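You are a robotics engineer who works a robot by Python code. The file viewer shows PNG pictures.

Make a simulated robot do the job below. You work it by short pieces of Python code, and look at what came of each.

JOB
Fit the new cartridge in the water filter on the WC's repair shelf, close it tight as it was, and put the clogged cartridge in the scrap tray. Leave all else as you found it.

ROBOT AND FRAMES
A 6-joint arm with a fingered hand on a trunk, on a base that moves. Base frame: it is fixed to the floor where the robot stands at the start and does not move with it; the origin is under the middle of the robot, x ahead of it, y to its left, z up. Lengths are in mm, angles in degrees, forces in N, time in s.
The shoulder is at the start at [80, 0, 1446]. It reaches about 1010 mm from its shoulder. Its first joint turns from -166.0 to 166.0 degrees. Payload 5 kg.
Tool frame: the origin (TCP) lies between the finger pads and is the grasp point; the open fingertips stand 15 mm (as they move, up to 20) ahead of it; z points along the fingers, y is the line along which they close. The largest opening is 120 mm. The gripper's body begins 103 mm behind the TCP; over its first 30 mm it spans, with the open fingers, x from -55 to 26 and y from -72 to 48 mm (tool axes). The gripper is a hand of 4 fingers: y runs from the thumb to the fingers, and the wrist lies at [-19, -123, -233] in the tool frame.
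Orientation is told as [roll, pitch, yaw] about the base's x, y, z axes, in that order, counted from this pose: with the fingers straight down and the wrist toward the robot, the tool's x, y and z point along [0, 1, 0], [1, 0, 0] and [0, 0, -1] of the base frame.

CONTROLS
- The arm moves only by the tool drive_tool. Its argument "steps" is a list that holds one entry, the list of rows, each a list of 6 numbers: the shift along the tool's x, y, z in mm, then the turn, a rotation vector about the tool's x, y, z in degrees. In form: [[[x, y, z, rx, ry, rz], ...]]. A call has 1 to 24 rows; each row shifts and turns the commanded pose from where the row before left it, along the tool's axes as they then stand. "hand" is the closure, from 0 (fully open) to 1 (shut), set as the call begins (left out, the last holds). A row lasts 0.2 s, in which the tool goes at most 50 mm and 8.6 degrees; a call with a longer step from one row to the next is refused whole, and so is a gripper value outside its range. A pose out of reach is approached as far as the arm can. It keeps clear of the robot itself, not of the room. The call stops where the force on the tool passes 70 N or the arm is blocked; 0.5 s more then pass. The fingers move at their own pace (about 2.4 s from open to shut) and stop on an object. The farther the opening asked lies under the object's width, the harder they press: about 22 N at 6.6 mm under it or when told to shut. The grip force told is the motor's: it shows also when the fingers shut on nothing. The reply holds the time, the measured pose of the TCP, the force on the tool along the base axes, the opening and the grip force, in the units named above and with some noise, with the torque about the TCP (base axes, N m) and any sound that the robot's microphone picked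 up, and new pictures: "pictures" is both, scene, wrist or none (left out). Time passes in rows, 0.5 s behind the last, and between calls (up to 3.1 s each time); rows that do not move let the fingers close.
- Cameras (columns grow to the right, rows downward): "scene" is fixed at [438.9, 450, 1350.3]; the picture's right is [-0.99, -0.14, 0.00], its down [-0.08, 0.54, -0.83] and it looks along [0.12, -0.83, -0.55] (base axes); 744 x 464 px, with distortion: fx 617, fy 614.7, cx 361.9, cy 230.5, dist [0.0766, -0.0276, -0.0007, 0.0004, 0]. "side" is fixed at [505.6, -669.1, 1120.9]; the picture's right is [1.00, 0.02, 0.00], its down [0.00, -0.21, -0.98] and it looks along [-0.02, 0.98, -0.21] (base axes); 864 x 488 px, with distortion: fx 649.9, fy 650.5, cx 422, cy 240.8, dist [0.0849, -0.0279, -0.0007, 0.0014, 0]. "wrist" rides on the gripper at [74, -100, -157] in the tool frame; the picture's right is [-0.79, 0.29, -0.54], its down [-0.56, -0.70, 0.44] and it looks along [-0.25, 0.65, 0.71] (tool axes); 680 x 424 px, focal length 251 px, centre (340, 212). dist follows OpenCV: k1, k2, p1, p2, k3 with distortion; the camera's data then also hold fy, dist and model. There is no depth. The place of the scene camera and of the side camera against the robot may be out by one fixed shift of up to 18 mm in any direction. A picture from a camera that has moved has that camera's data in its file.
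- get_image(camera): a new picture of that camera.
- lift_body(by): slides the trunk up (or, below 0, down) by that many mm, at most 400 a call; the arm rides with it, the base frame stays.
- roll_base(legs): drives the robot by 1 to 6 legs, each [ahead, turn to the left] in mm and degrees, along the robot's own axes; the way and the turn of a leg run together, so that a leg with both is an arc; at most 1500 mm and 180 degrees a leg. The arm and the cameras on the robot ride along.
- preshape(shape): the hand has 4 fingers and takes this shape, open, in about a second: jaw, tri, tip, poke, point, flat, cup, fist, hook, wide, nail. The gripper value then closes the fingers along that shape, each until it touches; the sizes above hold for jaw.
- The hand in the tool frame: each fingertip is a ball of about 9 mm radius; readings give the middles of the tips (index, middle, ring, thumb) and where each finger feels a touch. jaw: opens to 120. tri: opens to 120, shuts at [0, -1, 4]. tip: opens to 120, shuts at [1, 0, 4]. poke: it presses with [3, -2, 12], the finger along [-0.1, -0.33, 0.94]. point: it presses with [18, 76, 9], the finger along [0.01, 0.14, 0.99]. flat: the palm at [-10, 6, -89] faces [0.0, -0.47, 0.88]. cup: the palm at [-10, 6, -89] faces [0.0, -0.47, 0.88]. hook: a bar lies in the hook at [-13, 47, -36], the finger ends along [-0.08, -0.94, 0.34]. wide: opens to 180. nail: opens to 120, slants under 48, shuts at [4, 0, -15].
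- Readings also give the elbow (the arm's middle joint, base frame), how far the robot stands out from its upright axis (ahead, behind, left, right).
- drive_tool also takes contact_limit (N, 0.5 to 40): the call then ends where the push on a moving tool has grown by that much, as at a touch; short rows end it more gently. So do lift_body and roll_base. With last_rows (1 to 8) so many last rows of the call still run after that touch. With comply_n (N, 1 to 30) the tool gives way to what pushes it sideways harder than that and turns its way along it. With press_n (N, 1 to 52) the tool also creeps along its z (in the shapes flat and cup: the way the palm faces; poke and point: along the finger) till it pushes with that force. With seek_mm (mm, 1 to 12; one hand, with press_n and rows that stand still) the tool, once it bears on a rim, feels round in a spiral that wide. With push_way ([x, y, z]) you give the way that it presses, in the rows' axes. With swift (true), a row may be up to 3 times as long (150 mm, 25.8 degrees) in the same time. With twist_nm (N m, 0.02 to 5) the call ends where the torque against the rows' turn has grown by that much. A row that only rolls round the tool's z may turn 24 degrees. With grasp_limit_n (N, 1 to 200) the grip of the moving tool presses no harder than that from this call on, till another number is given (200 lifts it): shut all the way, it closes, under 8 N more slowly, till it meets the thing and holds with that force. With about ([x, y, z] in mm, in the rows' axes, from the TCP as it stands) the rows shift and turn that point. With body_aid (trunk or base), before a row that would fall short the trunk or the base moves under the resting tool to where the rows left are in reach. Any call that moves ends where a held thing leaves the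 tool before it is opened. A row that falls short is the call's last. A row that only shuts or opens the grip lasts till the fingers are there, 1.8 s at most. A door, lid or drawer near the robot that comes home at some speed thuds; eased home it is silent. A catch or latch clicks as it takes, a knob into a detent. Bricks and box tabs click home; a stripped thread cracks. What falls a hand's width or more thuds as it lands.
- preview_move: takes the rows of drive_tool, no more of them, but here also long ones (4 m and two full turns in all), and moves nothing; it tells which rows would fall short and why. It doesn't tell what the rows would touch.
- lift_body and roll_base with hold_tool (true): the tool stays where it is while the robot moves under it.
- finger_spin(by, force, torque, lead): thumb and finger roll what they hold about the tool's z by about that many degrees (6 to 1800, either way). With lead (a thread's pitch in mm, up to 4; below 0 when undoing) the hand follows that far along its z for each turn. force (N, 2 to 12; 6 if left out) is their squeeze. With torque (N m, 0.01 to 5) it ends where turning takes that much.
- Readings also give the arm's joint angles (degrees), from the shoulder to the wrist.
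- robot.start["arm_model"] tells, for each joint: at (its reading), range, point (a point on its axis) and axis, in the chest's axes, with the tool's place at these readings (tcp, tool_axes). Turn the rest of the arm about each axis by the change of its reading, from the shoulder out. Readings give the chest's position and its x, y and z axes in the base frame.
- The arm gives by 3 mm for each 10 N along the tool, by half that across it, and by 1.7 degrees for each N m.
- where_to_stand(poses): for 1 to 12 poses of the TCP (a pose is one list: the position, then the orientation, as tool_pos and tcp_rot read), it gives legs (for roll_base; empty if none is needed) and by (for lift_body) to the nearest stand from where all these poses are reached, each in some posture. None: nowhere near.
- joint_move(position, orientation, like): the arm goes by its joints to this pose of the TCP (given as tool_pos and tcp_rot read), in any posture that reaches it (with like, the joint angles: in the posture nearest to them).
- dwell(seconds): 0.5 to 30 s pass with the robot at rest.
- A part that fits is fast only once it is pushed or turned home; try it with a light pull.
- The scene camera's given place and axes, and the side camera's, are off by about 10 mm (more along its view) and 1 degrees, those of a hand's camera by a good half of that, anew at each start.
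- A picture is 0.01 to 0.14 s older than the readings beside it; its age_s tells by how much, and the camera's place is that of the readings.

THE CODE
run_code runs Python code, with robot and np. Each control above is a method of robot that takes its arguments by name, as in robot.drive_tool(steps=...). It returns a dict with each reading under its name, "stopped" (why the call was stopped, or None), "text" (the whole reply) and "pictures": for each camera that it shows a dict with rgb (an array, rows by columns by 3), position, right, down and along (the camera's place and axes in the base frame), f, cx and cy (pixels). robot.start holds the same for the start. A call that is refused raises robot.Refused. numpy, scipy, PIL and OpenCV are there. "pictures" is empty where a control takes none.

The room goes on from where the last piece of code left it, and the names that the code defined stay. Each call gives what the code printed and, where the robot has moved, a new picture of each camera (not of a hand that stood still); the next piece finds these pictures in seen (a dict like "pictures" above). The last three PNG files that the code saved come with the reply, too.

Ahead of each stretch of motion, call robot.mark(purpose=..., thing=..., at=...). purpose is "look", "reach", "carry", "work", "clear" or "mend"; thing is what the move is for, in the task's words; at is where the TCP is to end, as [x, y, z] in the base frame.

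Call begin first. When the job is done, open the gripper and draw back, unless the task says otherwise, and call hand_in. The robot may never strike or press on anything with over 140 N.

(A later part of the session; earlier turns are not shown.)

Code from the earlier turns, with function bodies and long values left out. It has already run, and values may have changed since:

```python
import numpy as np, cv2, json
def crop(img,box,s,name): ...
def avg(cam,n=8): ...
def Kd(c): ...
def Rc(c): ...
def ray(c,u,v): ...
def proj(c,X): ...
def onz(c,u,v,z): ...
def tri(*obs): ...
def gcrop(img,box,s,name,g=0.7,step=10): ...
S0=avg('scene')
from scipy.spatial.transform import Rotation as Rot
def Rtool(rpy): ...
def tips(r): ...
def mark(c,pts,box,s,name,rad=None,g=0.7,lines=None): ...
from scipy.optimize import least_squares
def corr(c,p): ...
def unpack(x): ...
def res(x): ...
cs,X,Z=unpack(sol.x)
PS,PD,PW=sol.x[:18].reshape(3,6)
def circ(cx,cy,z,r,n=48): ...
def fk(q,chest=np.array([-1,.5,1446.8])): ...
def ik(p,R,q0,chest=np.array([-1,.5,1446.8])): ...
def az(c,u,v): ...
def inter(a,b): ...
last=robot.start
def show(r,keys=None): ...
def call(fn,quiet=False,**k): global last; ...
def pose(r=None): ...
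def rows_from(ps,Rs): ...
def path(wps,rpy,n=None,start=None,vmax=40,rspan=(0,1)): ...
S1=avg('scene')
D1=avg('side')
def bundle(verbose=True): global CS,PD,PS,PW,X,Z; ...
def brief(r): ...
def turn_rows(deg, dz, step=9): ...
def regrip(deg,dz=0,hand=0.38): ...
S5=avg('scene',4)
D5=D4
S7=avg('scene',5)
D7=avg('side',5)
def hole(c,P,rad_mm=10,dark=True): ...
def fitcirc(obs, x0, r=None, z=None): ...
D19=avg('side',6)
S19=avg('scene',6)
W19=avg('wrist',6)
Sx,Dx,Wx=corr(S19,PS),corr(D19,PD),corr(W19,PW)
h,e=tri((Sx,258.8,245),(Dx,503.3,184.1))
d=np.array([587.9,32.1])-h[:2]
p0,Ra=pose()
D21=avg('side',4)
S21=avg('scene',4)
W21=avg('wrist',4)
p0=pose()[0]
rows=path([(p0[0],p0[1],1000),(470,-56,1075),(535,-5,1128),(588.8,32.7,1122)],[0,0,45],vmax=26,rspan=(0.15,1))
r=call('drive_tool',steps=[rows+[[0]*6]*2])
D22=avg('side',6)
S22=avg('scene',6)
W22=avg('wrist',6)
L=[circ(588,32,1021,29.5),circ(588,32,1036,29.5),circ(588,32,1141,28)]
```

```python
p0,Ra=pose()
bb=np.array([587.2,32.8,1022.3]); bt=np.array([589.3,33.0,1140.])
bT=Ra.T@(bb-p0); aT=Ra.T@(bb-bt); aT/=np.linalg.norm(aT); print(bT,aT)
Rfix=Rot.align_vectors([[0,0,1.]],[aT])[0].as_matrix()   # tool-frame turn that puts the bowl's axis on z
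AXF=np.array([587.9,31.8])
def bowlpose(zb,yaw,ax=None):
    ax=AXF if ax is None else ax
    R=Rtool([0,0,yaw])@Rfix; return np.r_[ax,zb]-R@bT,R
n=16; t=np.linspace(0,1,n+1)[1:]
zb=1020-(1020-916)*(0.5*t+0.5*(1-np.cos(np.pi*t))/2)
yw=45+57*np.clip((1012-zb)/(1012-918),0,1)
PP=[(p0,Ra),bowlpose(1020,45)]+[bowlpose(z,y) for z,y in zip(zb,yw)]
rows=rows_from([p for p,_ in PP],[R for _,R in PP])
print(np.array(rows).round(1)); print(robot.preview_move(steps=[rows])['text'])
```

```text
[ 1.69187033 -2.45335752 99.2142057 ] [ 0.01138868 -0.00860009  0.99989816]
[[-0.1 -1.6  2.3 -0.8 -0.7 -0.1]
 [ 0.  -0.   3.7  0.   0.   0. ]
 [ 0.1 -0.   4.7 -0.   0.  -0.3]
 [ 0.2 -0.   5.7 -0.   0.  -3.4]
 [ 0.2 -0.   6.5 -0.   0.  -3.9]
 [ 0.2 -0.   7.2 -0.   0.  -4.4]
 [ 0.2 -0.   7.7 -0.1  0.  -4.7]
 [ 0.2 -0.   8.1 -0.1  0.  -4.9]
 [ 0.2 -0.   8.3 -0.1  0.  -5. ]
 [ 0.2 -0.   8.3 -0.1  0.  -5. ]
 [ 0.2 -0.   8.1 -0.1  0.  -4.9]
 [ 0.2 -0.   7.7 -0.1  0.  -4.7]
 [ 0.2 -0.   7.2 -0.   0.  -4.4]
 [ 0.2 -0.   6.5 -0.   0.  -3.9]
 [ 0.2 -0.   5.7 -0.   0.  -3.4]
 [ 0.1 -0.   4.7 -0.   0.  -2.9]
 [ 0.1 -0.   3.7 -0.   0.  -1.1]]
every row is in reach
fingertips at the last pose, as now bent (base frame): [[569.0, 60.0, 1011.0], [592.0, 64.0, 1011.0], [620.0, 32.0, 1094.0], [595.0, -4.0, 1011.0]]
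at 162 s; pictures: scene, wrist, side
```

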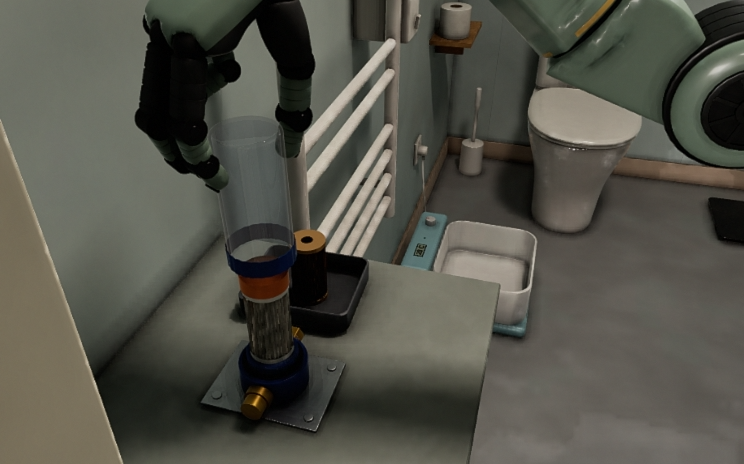

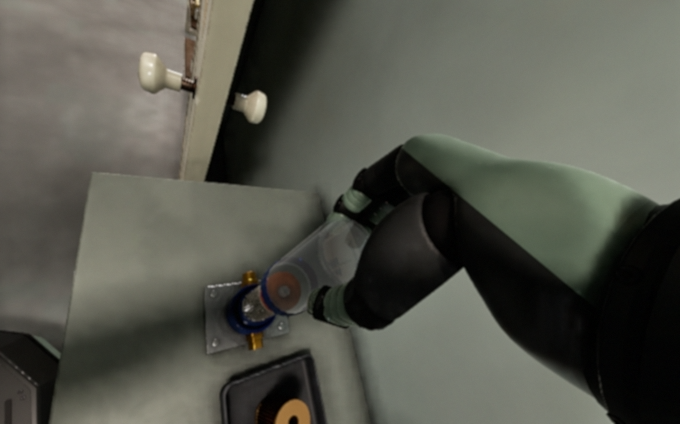

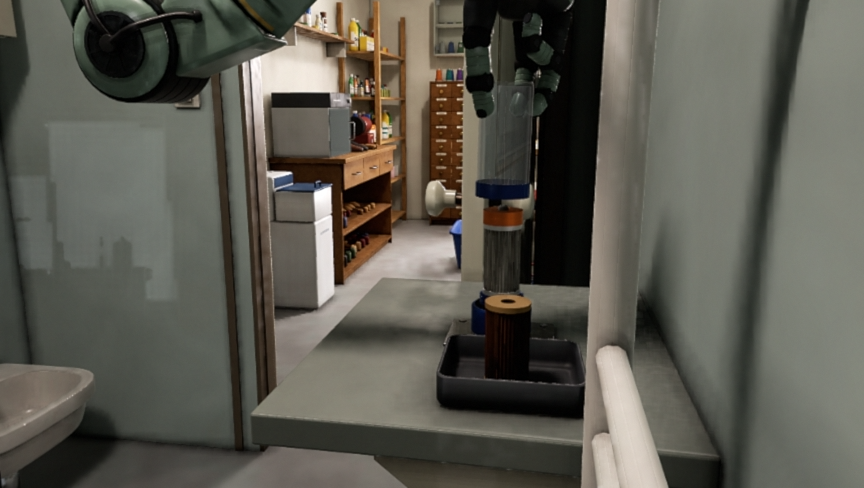

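```python
r=call('drive_tool',steps=[rows+[[0]*6]],contact_limit=4)
D23=avg('side',6);S23=avg('scene',6);W23=avg('wrist',6);r23=last
L=[circ(587.9,31.8,916,29.3),circ(587.9,31.8,931,29.3),circ(587.9,31.8,1034,27.5),circ(587.9,31.8,898,32.5)]
mark(corr(D23,PD),[X['pin']],(455,170,555,335),7,'a.png',lines=L)
mark(corr(S23,PS),[X['pin']],(210,220,330,410),6,'b.png',lines=L)
mark(corr(W23,PW),[X['pin']],(235,200,395,340),7,'c.png',lines=L)
```

```text
clock: 166.5 | tool_pos: [588.6, 31.2, 1014.8] | tcp_rot: [-0.8, -0.7, 102.0] | force: [-0.2, -0.8, -0.9] | wrist_torque: [0.0, 0.0, -0.01] | finger_gap: 44.8 | gripper_force: 22.5 | fingertips: [[11.9, 31.5, 4.4], [-12.2, 30.0, 4.9], [-32.4, -4.6, -77.7], [0.5, -36.8, 4.0]] | touch: [[9.1, 25.7, 4.4], [-9.3, 24.6, 5.4], -, [0.1, -29.9, 3.9]] | joint angles: [9.1, 26.7, 0.0, 77.1, 38.6, -113.0, -98.7] | joints allow a turn about the tool's z of: [190.0, 0.0]
at 166 s; pictures: scene, wrist, side, a.png, b.png, c.png
```

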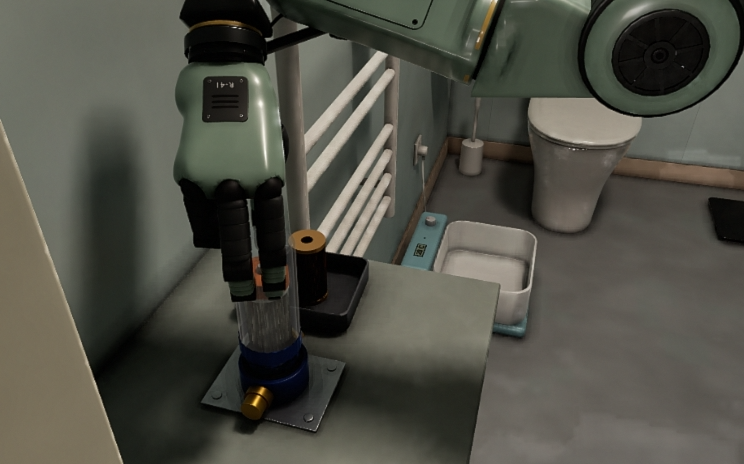

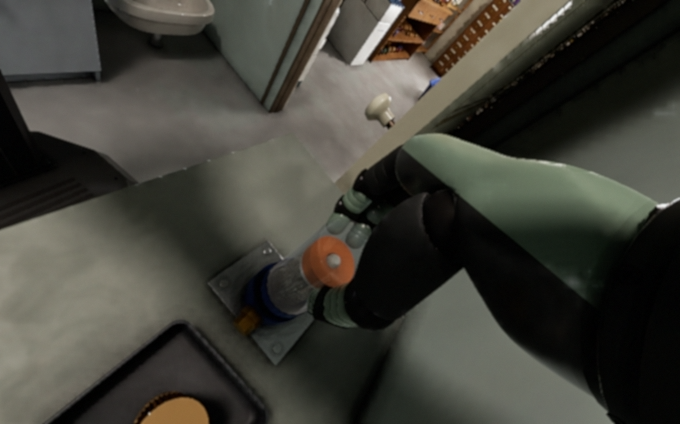

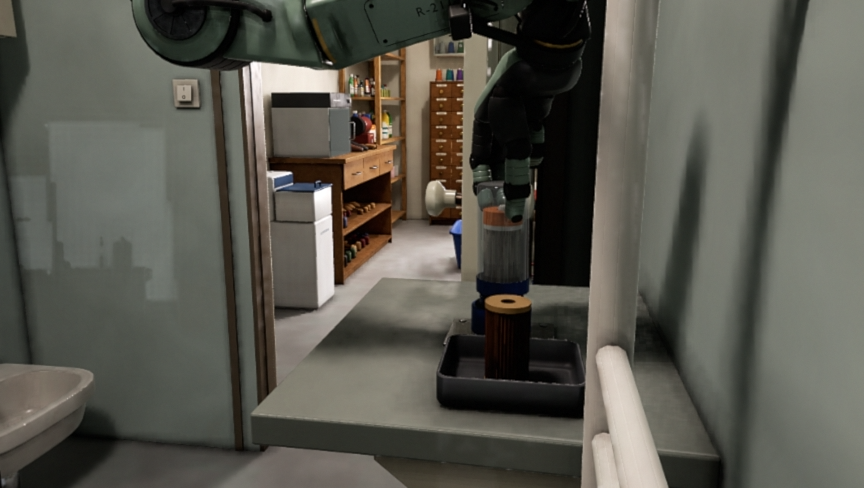

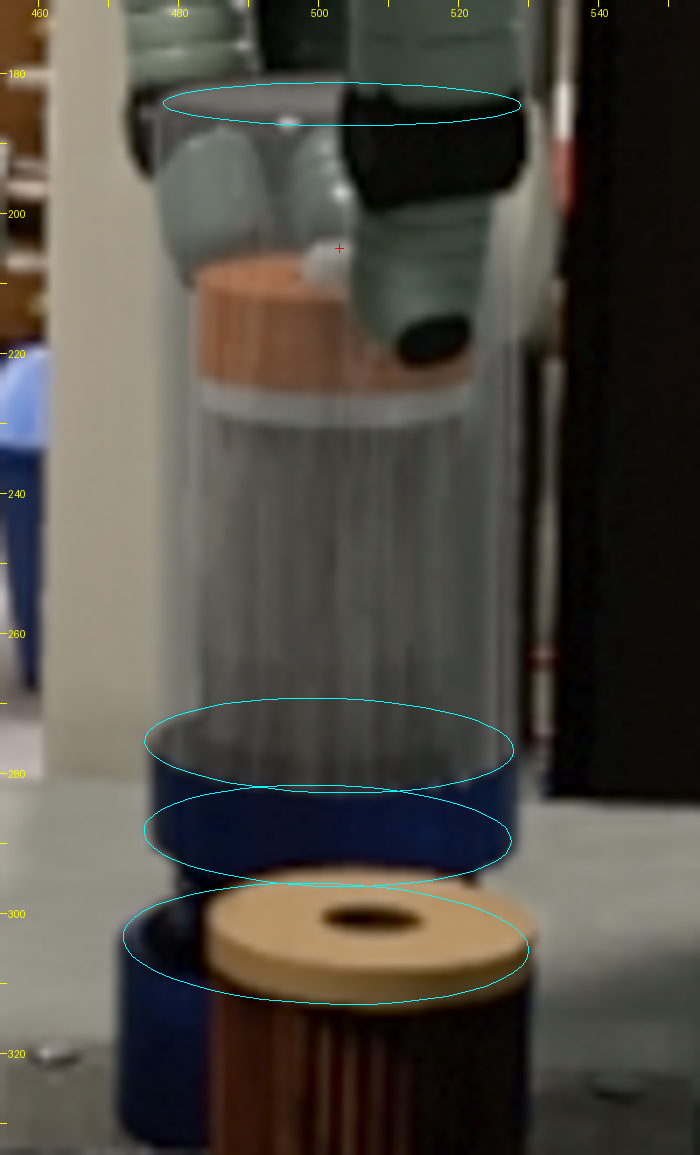

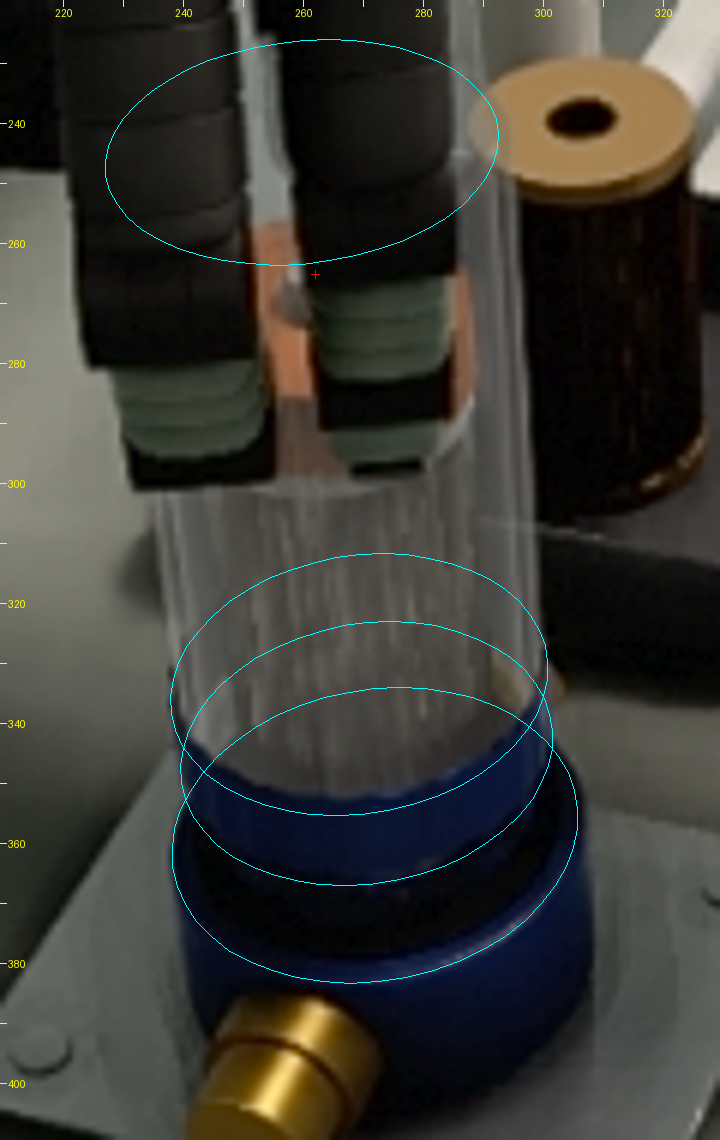

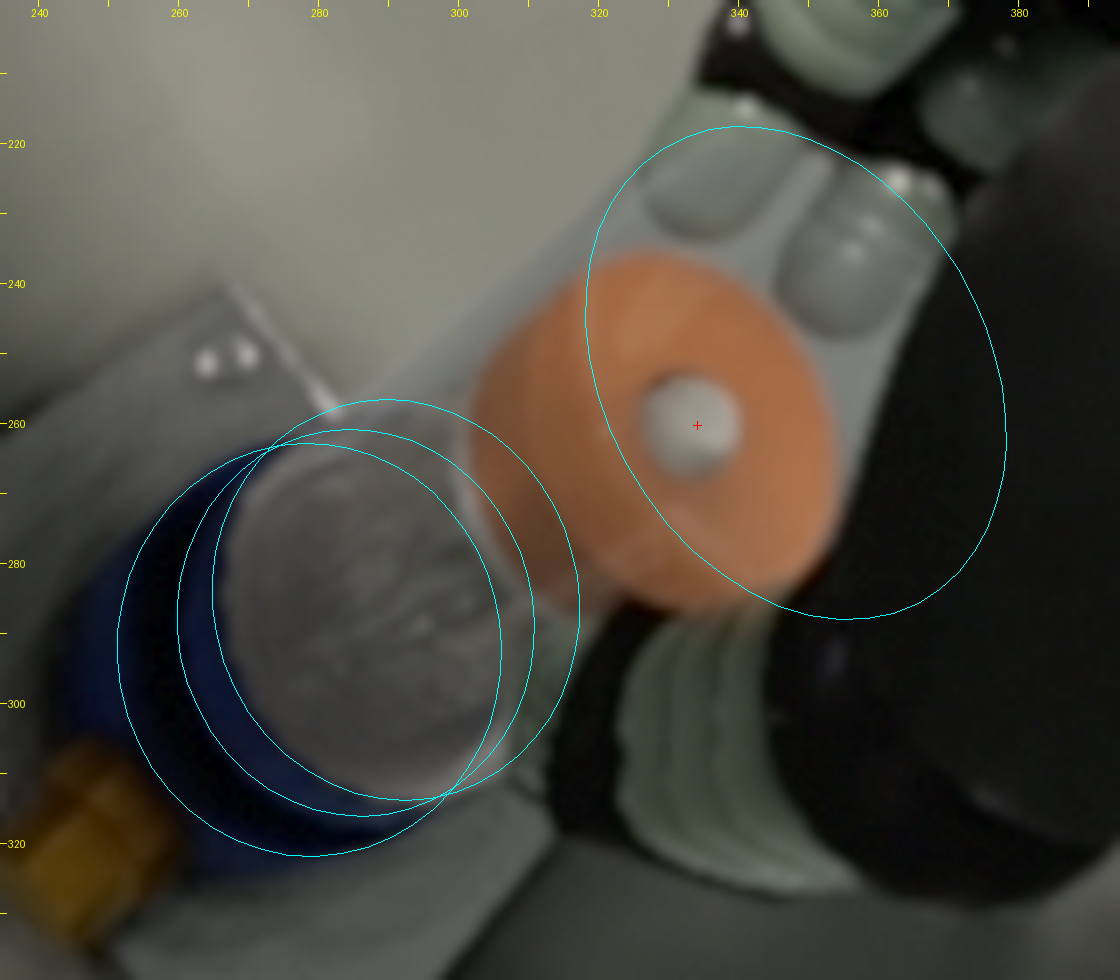

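```python
def blueedge(c,u,v0,v1):
    a=c['rgb'].astype(float)[v0:v1,u-1:u+2].mean(1); b=(a[:,2]-a[:,0])/(a.sum(1)+30)
    thr=(b[:3].mean()+b.max())/2; i=np.argmax(b>thr); return v0+i-1+(thr-b[i-1])/(b[i]-b[i-1])
def collar(Sc,Dc,vs,vd):
    Sx,Dx=corr(Sc,PS),corr(Dc,PD)
    ob=[(Sx,u,blueedge(Sc,u,vs-14,vs+6)) for u in range(246,296,4)]+[(Dx,u,blueedge(Dc,u,vd-8,vd+6)) for u in range(484,522,4)]
    return fitcirc(ob,[588,31.6,925,28.5],r=28.0)
print('start',collar(S1,D1,365,295))
print('ref',collar(S5,D5,360,289))
print('now',collar(S23,D23,352,282))
```

```text
start (array([587.9,  31.6, 916. ,  28.5]), array([-0.5, -0.5, -0. ,  0.1,  0.6,  0.2,  0.5,  0.2,  0.2, -0.3, -0.2, -0.5, -0.4,  0.1,  0.2,  0.2, -0.5,  0.1,  0.1,  0.2,  0.2, -0.4, -0.2]))
ref (array([588.3,  31.7, 922.5,  28.5]), array([-0.2,  0.1, -0.1,  0.2, -0.1,  0.1,  0. ,  0. , -0.3,  0.4, -0. , -0.2, -0.2,  0.3,  0. , -0.1, -0. , -0.2,  0.3, -0.4,  0.3,  0.4, -0.5]))
now (array([588.5,  29.5, 930.8,  28.5]), array([-0.5, -0.3, -0. ,  0.1,  0.4,  0.1,  0.3, -0. ,  0.1,  0.1,  0.2, -0.3, -0.4, -0.4, -0. ,  0.1, -0.1,  0. , -0. ,  0.1,  0.4,  0.1, -0.2]))
at 166 s; pictures: none, as the robot has not moved
```

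```python
p0,Ra=pose()
d=np.array([-0.4,2.1,0])
ps=[p0,p0+d*.6+[0,0,-.5],p0+d+[0,0,-1]]+[p0+d+[0,0,-z] for z in (2,3,4.5,6,7.5,9,10.5,12)]
r=call('drive_tool',steps=[rows_from(ps,[Ra]*len(ps))],contact_limit=4)
D24=avg('side',6);S24=avg('scene',6)
print('now',collar(S24,D24,358,288))
gcrop(np.hstack([D5['rgb'][180:340,455:550],D24['rgb'][180:340,455:550]]),(0,0,190,160),6,'a.png')
gcrop(np.hstack([S5['rgb'][290:410,225:325],S24['rgb'][290:410,225:325]]),(0,0,200,120),6,'b.png')
```

```text
clock: 168.5 | tool_pos: [588.5, 34.6, 1007.7] | tcp_rot: [-0.8, -0.6, 101.9] | force: [2.5, -0.9, -1.5] | wrist_torque: [-0.03, 0.03, -0.03] | finger_gap: 44.7 | gripper_force: 21.3 | fingertips: [[11.1, 29.9, 4.8], [-12.2, 30.0, 4.9], [-32.4, -4.6, -77.7], [-1.1, -38.4, 3.3]] | touch: [[8.8, 26.3, 5.5], [-8.8, 24.2, 4.4], -, [-0.9, -31.5, 4.1]] | joint angles: [8.8, 26.3, 0.0, 76.6, 38.4, -112.2, -98.9] | joints allow a turn about the tool's z of: [190.0, 0.0] | stopped in row 8: the force on the tool changed by as much as was asked; the commanded pose now lies on the row's line, as far along as the tool got
now (array([588.2,  31.4, 924.7,  28.5]), array([-0.6, -0. ,  0. ,  0.4,  0.1,  0.2,  0. ,  0.2, -0. , -0. , -0.2, -0.3,  0. , -0.4, -0. ,  0.1, -0.2,  0.1,  0.1,  0.3, -0. ,  0.2, -0.1]))
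at 169 s; pictures: scene, wrist, side, a.png, b.png
```

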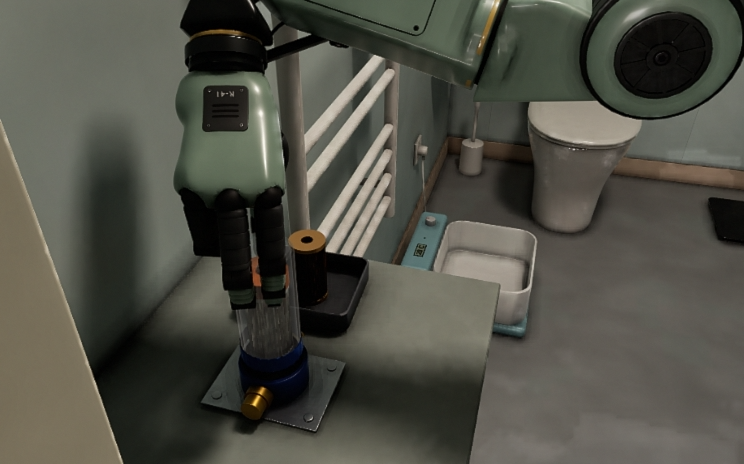

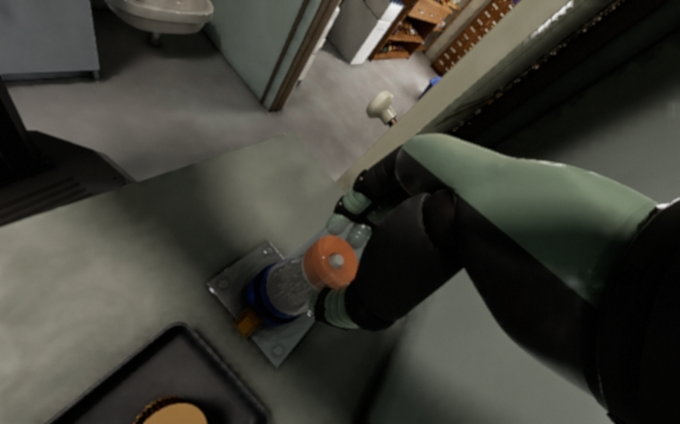

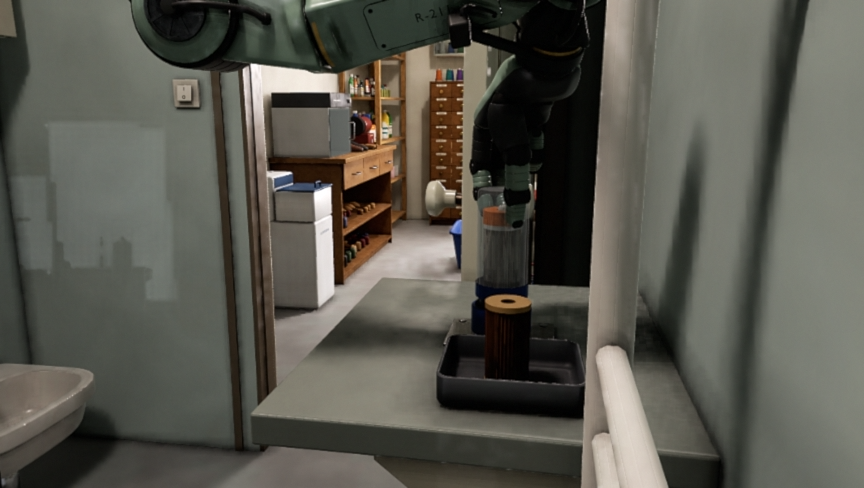

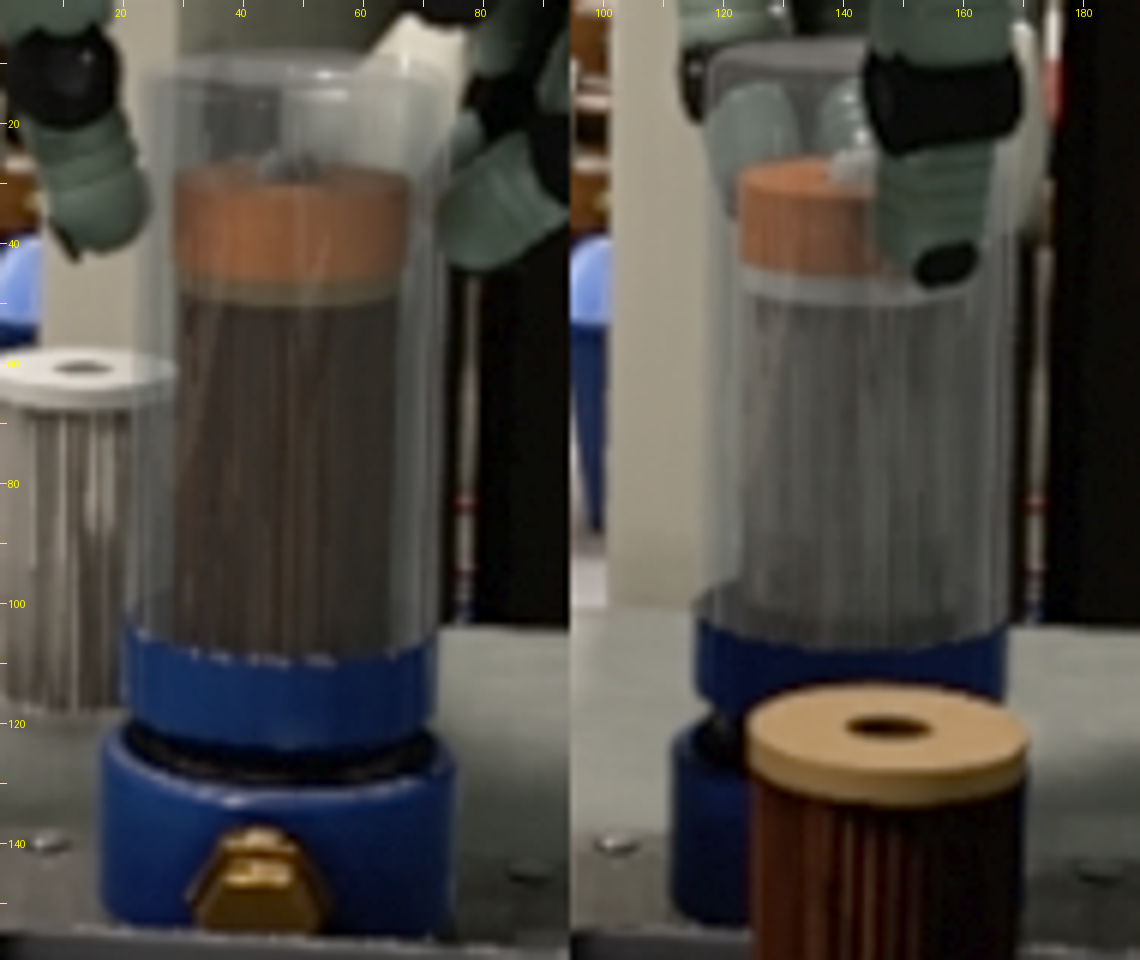

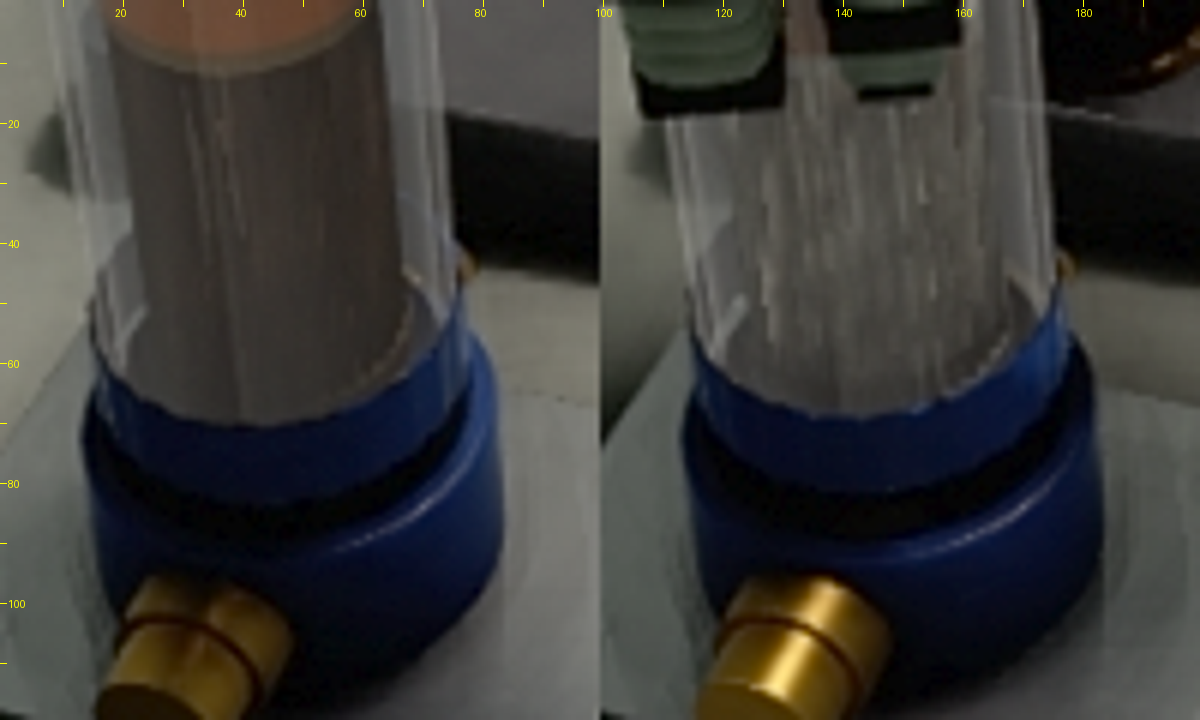

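```python
robot.mark(purpose='work',thing='filter bowl',at=[588,30,1005])
p0,Ra=pose(); C=np.array([588.3,32.2,0])
angs=np.r_[0,0,np.cumsum(np.r_[4.5,[8.4]*20,5.5,4])]
dz=np.r_[0,1.3,1.3+angs[2:]/360*3+0.5*angs[2:]/angs[-1]]
ps=[];Rs=[]
for a,z in zip(angs,dz):
    Q=Rot.from_euler('z',-a,degrees=True).as_matrix(); ps.append(C+Q@(p0-C)-[0,0,z]); Rs.append(Q@Ra)
rows=rows_from(ps,Rs); print(len(rows),angs[-1])
r=call('drive_tool',steps=[rows],twist_nm=0.25)
TURNED=102-r['tcp_rot'][2]
D25=avg('side',6);S25=avg('scene',6)
gcrop(np.hstack([D24['rgb'][180:340,455:550],D25['rgb'][180:340,455:550]]),(0,0,190,160),6,'a.png')
print('now',collar(S25,D25,359,289))
```

```text
24 182.00000000000006
clock: 173.6 | tool_pos: [586.7, 29.9, 1007.0] | tcp_rot: [-0.5, -0.8, -79.6] | force: [0.8, -1.9, 3.5] | wrist_torque: [0.01, 0.01, 0.03] | finger_gap: 45.2 | gripper_force: 22.4 | fingertips: [[10.8, 31.6, 5.0], [-12.2, 30.0, 4.9], [-32.4, -4.6, -77.7], [-0.7, -36.4, 2.8]] | touch: [[9.9, 26.1, 4.9], [-8.7, 25.3, 4.9], -, [0.0, -30.1, 3.7]] | joint angles: [-17.9, 17.0, 0.0, 90.7, -39.9, -108.9, 84.3] | joints allow a turn about the tool's z of: [10.0, -190.0]
now (array([588.2,  31.4, 923.1,  28.5]), array([-0.4, -0. ,  0. ,  0.1,  0.3,  0.1,  0.1,  0.2, -0.2,  0.1,  0. , -0.2, -0.1,  0.1,  0. ,  0.1, -0. , -0.3, -0.4, -0.2,  0.3,  0.3,  0.1]))
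at 174 s; pictures: scene, wrist, side, a.png
```

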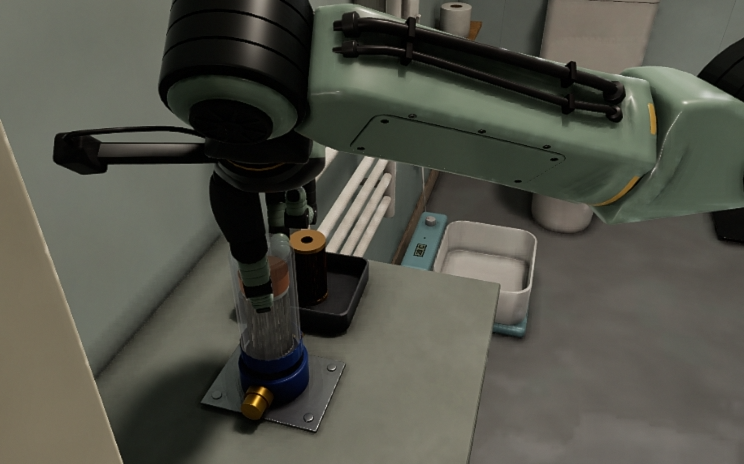

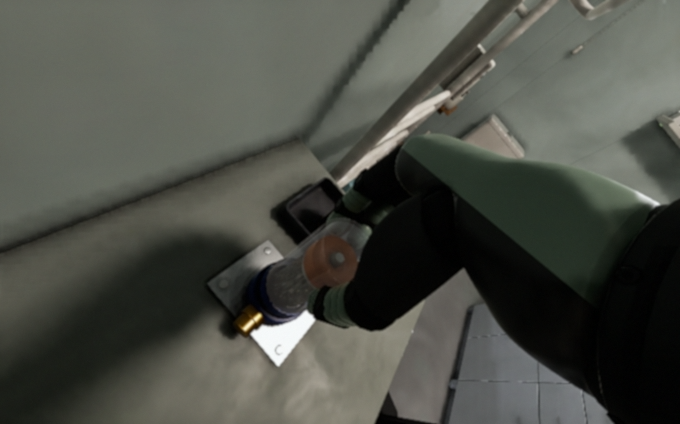

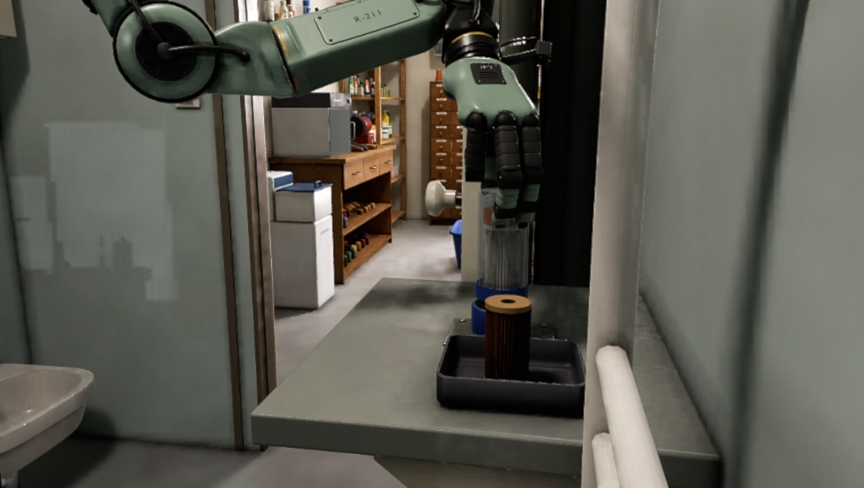

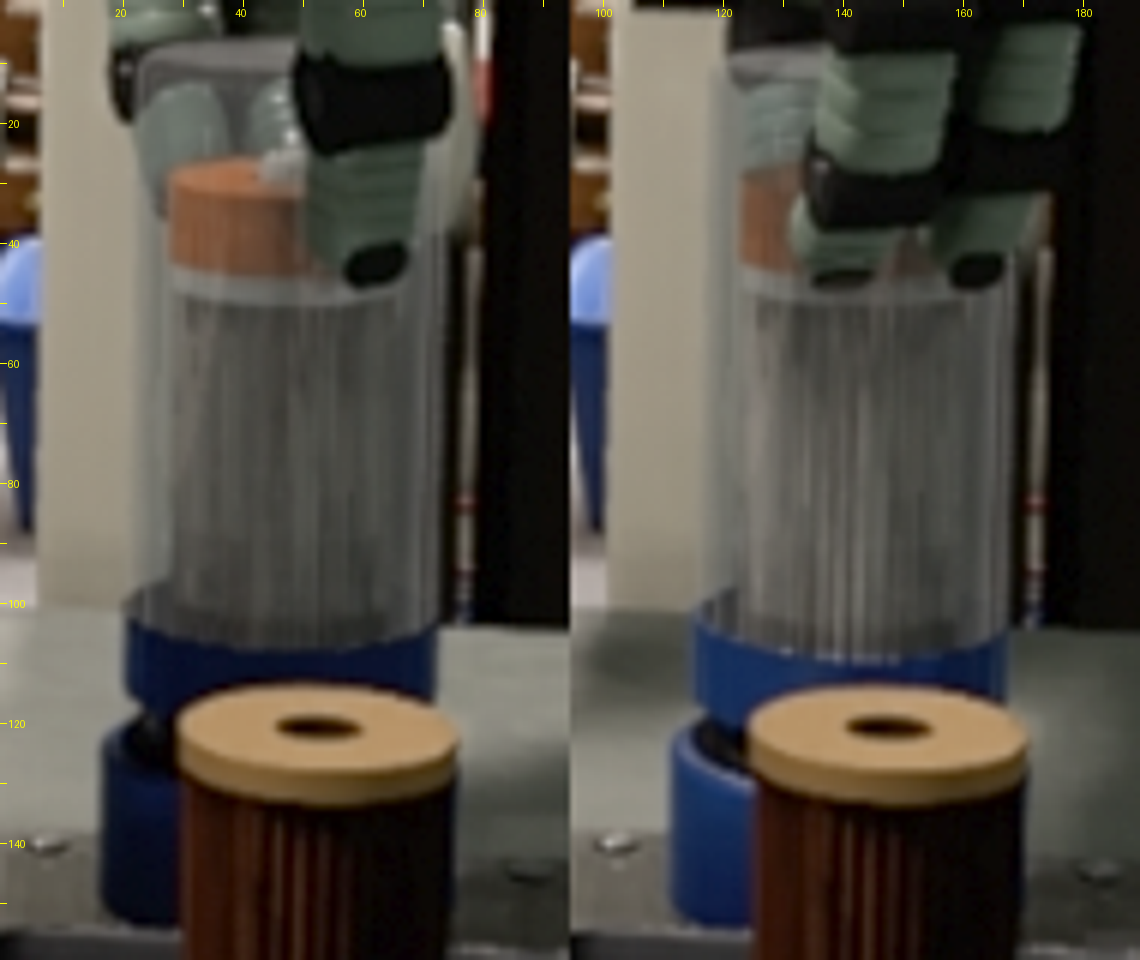

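```python
AXF=np.array([588.0,31.7]); ABOUT=[0,-1.6,0]
def tcp_at(yaw,z):
    R=Rtool([0,0,yaw]); return np.r_[AXF,z]-R@np.array(ABOUT),R
def back_and_grip(yaw_to,z):
    r=call('drive_tool',quiet=True,steps=[[[0]*6]],hand=0.38)
    p0,Ra=pose(); y0=r['tcp_rot'][2]
    n=int(np.ceil((yaw_to-y0-12)/16)); ys=[y0+6]+list(np.linspace(y0+6,yaw_to-6,n+1)[1:])+[yaw_to]
    PP=[(p0,Ra)]+[tcp_at(y,p0[2]+(z-p0[2])*(y-y0)/(yaw_to-y0)) for y in ys]
    rows=rows_from([p for p,_ in PP],[R for _,R in PP])
    for w in rows[1:]: w[3]=w[4]=0.0
    r=call('drive_tool',quiet=True,steps=[rows]); brief(r)
    r=call('drive_tool',quiet=True,steps=[[[0]*6]],hand=1.0); brief(r)
    return r
def stroke(deg,tw=0.2,step=10):
    r=call('drive_tool',quiet=True,steps=[turn_rows(-deg,-(deg/360*3+0.5),step)],about=ABOUT,twist_nm=tw); brief(r); return r
def height(vs,vd):
    Dn=avg('side',4);Sn=avg('scene',4); return collar(Sn,Dn,vs,vd)[0]
for k,(z,vs,vd) in enumerate([(1005.5,360,290),(1004,361,291)]):
    robot.mark(purpose='work',thing='filter bowl',at=[588,30,z-2])
    r=back_and_grip(102,z); y0=r['tcp_rot'][2]
    r=stroke(184); TURNED+=y0-r['tcp_rot'][2]
    print('turned',TURNED,'collar',height(vs,vd))
    if r['stopped']: break
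```

```text
178.6 [586.1, 33.8, 1005.6] [-0.1, -0.2, 101.7] F [-0.7, -0.2, -0.4] T [-0.01, 0.0, -0.01] gap 74.3 0.1 [12.7, 46.2, 5.7] [-11.0, 46.8, 4.8] [-0.8, -47.4, 2.8] None []
180.1 [587.1, 33.9, 1003.6] [-0.1, -0.2, 101.5] F [0.3, 0.5, 0.0] T [0.01, -0.01, 0.01] gap 49.5 22.0 [11.0, 29.9, 5.2] [-11.0, 32.9, 5.3] [-0.4, -39.1, 3.5] None []
184.5 [588.8, 30.6, 1002.2] [0.1, 0.1, -82.7] F [2.5, -2.1, 2.0] T [-0.11, -0.02, 0.05] gap 46.0 22.2 [11.6, 30.2, 5.1] [-11.3, 30.9, 4.3] [1.4, -37.8, 4.4] None []
turned 365.79999999999995 collar [588.2  31.5 921.7  28.5]
189.2 [587.0, 33.9, 1003.4] [-0.3, 0.0, 102.0] F [-0.4, 0.3, -0.4] T [-0.03, 0.01, 0.01] gap 74.9 0.1 [10.9, 44.9, 4.5] [-10.9, 45.7, 4.6] [0.2, -47.4, 3.7] None []
191.2 [588.1, 35.6, 1004.0] [-0.2, 0.0, 101.7] F [-0.3, 1.4, -0.1] T [-0.02, -0.01, 0.01] gap 46.8 22.0 [11.3, 30.0, 4.7] [-12.3, 30.7, 4.9] [-0.3, -38.0, 4.3] None []
195.6 [588.5, 28.9, 1001.5] [0.6, -0.4, -82.1] F [1.5, -3.3, 1.9] T [0.03, 0.02, 0.05] gap 45.7 21.9 [11.3, 30.5, 5.1] [-12.3, 30.7, 4.9] [-0.3, -38.0, 4.3] None []
turned 549.5999999999999 collar [587.8  32.1 920.8  28.5]
at 196 s; pictures: scene, wrist, side
```

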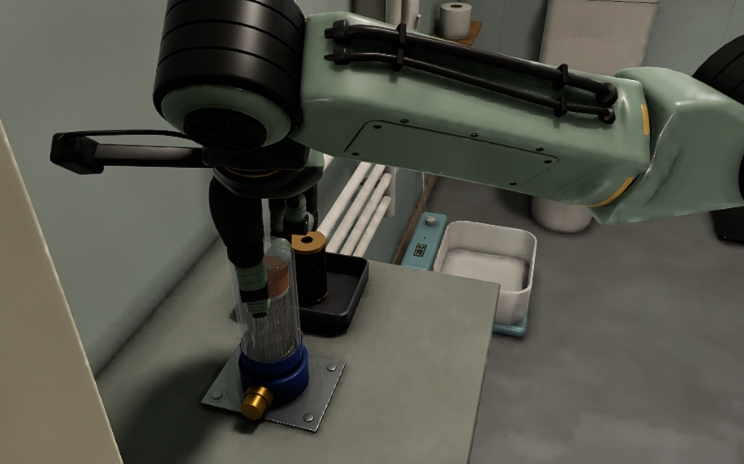

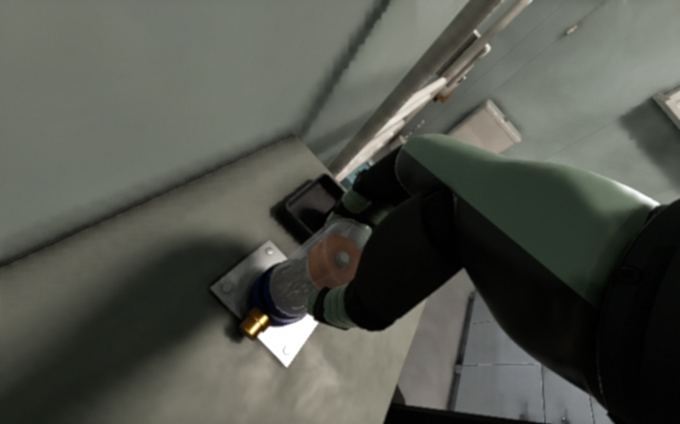

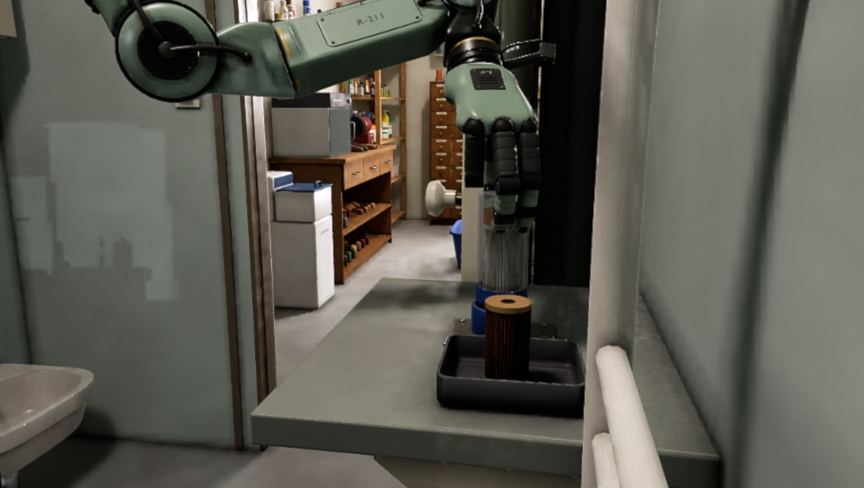

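```python
def height_s(Sc,vs):
    Sx=corr(Sc,PS); ob=[(u,blueedge(Sc,u,vs-14,vs+6)) for u in range(250,292,2)]
    def f(x):
        p=proj(Sx,circ(588.1,31.6,x[0],28,720)); p=p[p[:,1]>p[:,1].mean()]; p=p[np.argsort(p[:,0])]
        return [v-np.interp(u,p[:,0],p[:,1]) for u,v in ob]
    return least_squares(f,[918.],diff_step=1e-4).x[0].round(2)
print('tight ref',height_s(S1,365),height_s(S0,365),'795deg ref',height_s(S5,360),'start',height_s(S24,358),'now',height_s(avg('scene',4),361))
for k,(z,vs) in enumerate([(1002.5,362),(1001,364)]):
    robot.mark(purpose='work',thing='filter bowl',at=[588,30,z-2])
    r=back_and_grip(102,z); y0=r['tcp_rot'][2]
    r=stroke(184); TURNED+=y0-r['tcp_rot'][2]
    print('turned',TURNED,'collar',height_s(avg('scene',4),vs))
    if r['stopped']: break
```

```text
tight ref 916.02 916.03 795deg ref 922.49 start 924.89 now 920.32
200.2 [588.7, 33.2, 1003.3] [0.0, -0.2, 102.3] F [0.0, 0.2, -0.1] T [-0.04, 0.01, 0.0] gap 75.1 0.1 [11.1, 45.9, 4.6] [-12.7, 45.9, 5.2] [0.4, -48.0, 3.6] None []
201.8 [589.1, 32.3, 1003.1] [0.0, -0.2, 102.1] F [0.1, -0.3, 0.8] T [0.04, 0.01, 0.07] gap 48.0 22.9 [10.8, 31.8, 5.0] [-11.2, 31.5, 4.7] [0.3, -37.1, 4.0] None []
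206.2 [587.1, 29.4, 1003.0] [0.4, 0.0, -82.1] F [-0.4, 3.4, 1.8] T [-0.02, -0.03, 0.04] gap 45.8 21.6 [11.3, 30.9, 5.7] [-12.5, 31.6, 4.9] [-0.5, -37.6, 3.5] None []
turned 733.8 collar 918.79
210.8 [586.4, 32.9, 1000.9] [0.0, 0.1, 102.2] F [-0.4, 0.9, 0.5] T [0.04, -0.01, 0.01] gap 74.0 0.2 [11.0, 46.3, 5.1] [-10.6, 46.1, 5.3] [0.4, -48.1, 4.3] None []
212.3 [587.5, 32.8, 1001.2] [0.1, 0.0, 101.9] F [-0.1, 0.5, -0.6] T [0.01, 0.0, 0.03] gap 49.7 21.7 [10.9, 32.3, 5.7] [-10.6, 31.5, 3.7] [-0.7, -36.5, 3.4] None []
216.8 [586.5, 30.6, 1000.6] [0.2, -0.4, -82.0] F [-1.3, -0.2, 0.5] T [0.04, 0.03, 0.07] gap 46.8 21.9 [11.0, 32.2, 4.4] [-12.3, 31.1, 3.6] [1.5, -37.1, 3.5] None []
turned 917.6999999999999 collar 917.06
at 217 s; pictures: scene, wrist, side
```

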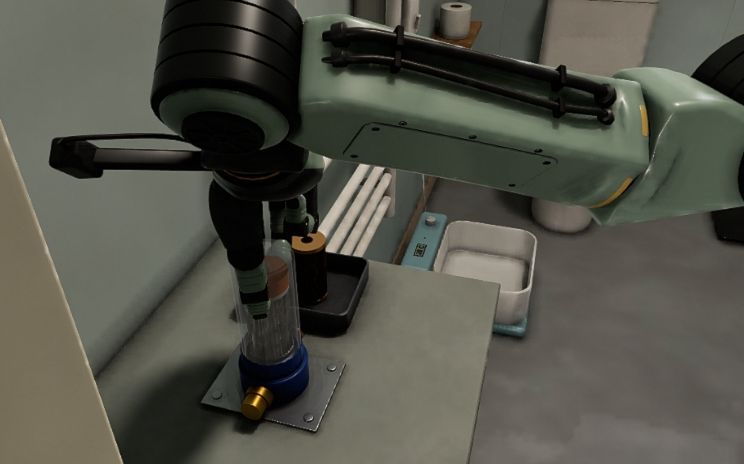

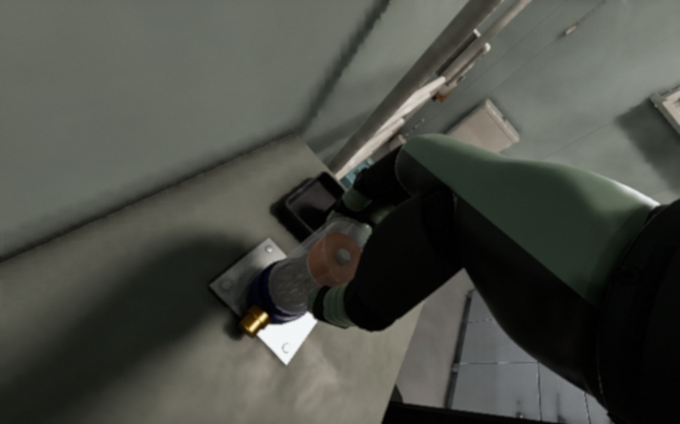

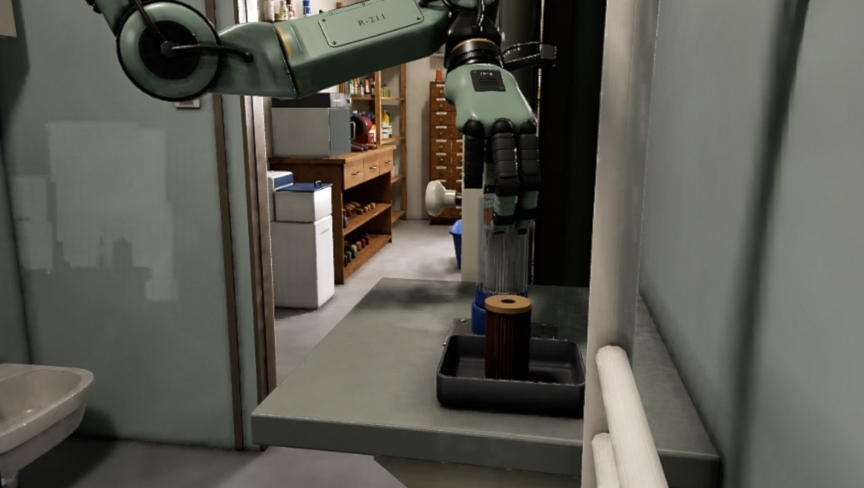

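```python
robot.mark(purpose='work',thing='filter bowl',at=[588,31,999])
r=back_and_grip(102,1000); y0=r['tcp_rot'][2]
a=[5,10,10,10,10,10,10,9,8,7,6,5,5]+[4]*11
rows=[[0,0,x/360*3.5,0,0,x] for x in a]; print(sum(a))
r=call('drive_tool',steps=[rows],about=ABOUT,twist_nm=0.2)
print('turned',TURNED+y0-r['tcp_rot'][2],'collar',height_s(avg('scene',4),365))
```

```text
221.3 [589.8, 32.1, 999.1] [0.1, -0.1, 102.0] F [-0.6, -0.5, 0.2] T [0.03, 0.03, -0.02] gap 72.9 0.0 [11.6, 46.0, 5.6] [-11.3, 45.8, 5.2] [0.8, -48.5, 2.3] None []
222.8 [589.6, 31.8, 998.7] [0.2, -0.2, 101.7] F [0.4, 0.7, -0.7] T [0.02, -0.03, -0.06] gap 48.8 22.0 [11.6, 33.6, 5.1] [-12.4, 32.2, 5.5] [0.0, -36.0, 2.7] None []
149
clock: 228.0 | tool_pos: [588.3, 29.7, 997.6] | tcp_rot: [0.2, 0.3, -46.7] | force: [-3.9, -0.1, 0.3] | wrist_torque: [-0.05, -0.1, 0.19] | finger_gap: 45.6 | gripper_force: 21.7 | fingertips: [[11.1, 31.0, 4.4], [-11.1, 30.3, 4.9], [-32.6, -5.3, -77.8], [-2.5, -37.2, 3.8]] | touch: [[9.9, 25.1, 4.0], [-9.0, 25.0, 5.2], -, [-1.0, -29.8, 3.1]] | joint angles: [-14.3, 7.4, 0.0, 102.5, -31.6, -89.9, 55.5] | joints allow a turn about the tool's z of: [50.0, -160.0]
turned 1066.1 collar 916.06
at 228 s; pictures: scene, wrist, side
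```

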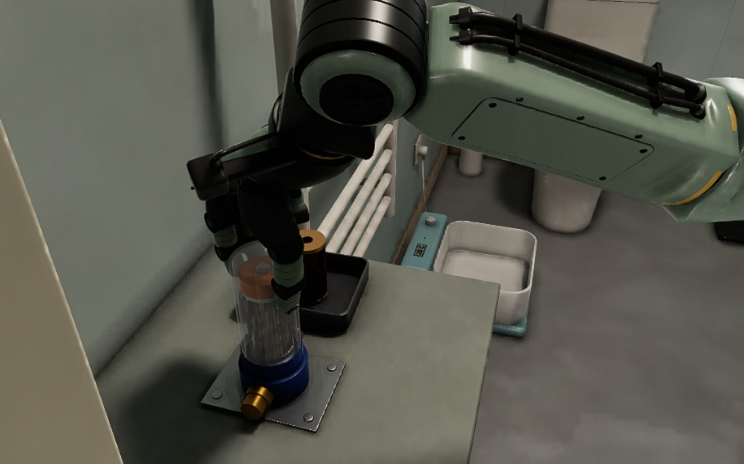

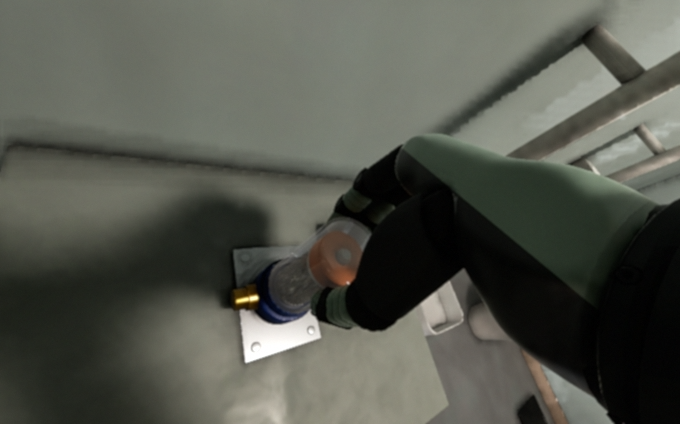

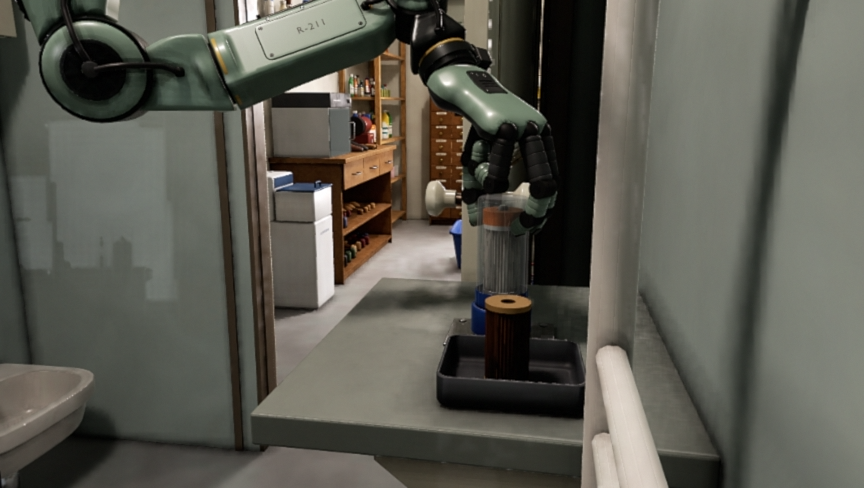

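```python
for i in range(6):
    r=call('drive_tool',quiet=True,steps=[[[0,0,0,0,0,2]]*2],about=ABOUT); brief(r)
    if r['wrist_torque'][2]>=0.47 or r['stopped']: break
print(r['text'])
print('turned',TURNED+y0-r['tcp_rot'][2],'collar',height_s(avg('scene',4),365))
```

```text
228.7 [588.0, 29.6, 997.4] [0.2, 0.0, -50.8] F [-2.9, -0.7, -0.9] T [-0.05, -0.03, 0.29] gap 45.6 21.8 [12.4, 31.0, 4.3] [-12.1, 30.4, 5.0] [-2.5, -37.2, 3.8] None []
229.5 [588.3, 29.4, 997.4] [-0.1, 0.1, -54.8] F [-5.4, 0.1, -0.7] T [-0.02, 0.05, 0.35] gap 45.5 21.9 [12.4, 31.0, 4.3] [-12.1, 29.9, 3.7] [-2.5, -37.2, 3.8] None []
230.2 [587.8, 29.3, 997.5] [-0.1, 0.1, -58.5] F [-3.6, -1.2, 1.8] T [-0.03, -0.01, 0.39] gap 45.4 22.2 [11.9, 30.2, 5.4] [-11.6, 31.1, 5.0] [-2.5, -37.2, 3.8] None []
230.8 [588.8, 29.5, 997.3] [0.0, 0.1, -62.3] F [-5.5, -1.4, 1.7] T [-0.06, -0.04, 0.48] gap 44.9 21.5 [11.9, 30.2, 5.4] [-11.9, 30.1, 5.4] [-1.0, -36.5, 4.1] None []
clock: 230.8
tool_pos: [588.8, 29.5, 997.3]
tcp_rot: [0.0, 0.1, -62.3]
force: [-5.5, -1.4, 1.7]
wrist_torque: [-0.06, -0.04, 0.48]
finger_gap: 44.9
gripper_force: 21.5
shape: tri
fingertips: [[11.9, 30.2, 5.4], [-11.9, 30.1, 5.4], [-32.6, -5.3, -77.8], [-1.0, -36.5, 4.1]]
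touch: [[10.5, 24.5, 5.3], [-9.9, 24.4, 5.4], -, [0.6, -30.6, 3.3]]
joint angles: [-16.5, 11.4, 0.0, 97.1, -36.5, -98.3, 70.0]
elbow: [192.7, 35.4, 1160.1]
joints allow a turn about the tool's z of: [30.0, -170.0]
trunk travel left (down, up): [-830.0, 10.0]
robot x, y, heading: [-1.1, 0.3, -0.0]
stands out: [640.0, 296.0, 338.0, 338.0]
chest position: [-1.4, -1.0, 1551.7]
chest axes: [[1.0, 0.0, 0.001], [0.0, 1.0, 0.0002], [-0.001, -0.0002, 1.0]]
turned 1081.7 collar 915.95
at 231 s; pictures: scene, wrist, side
```

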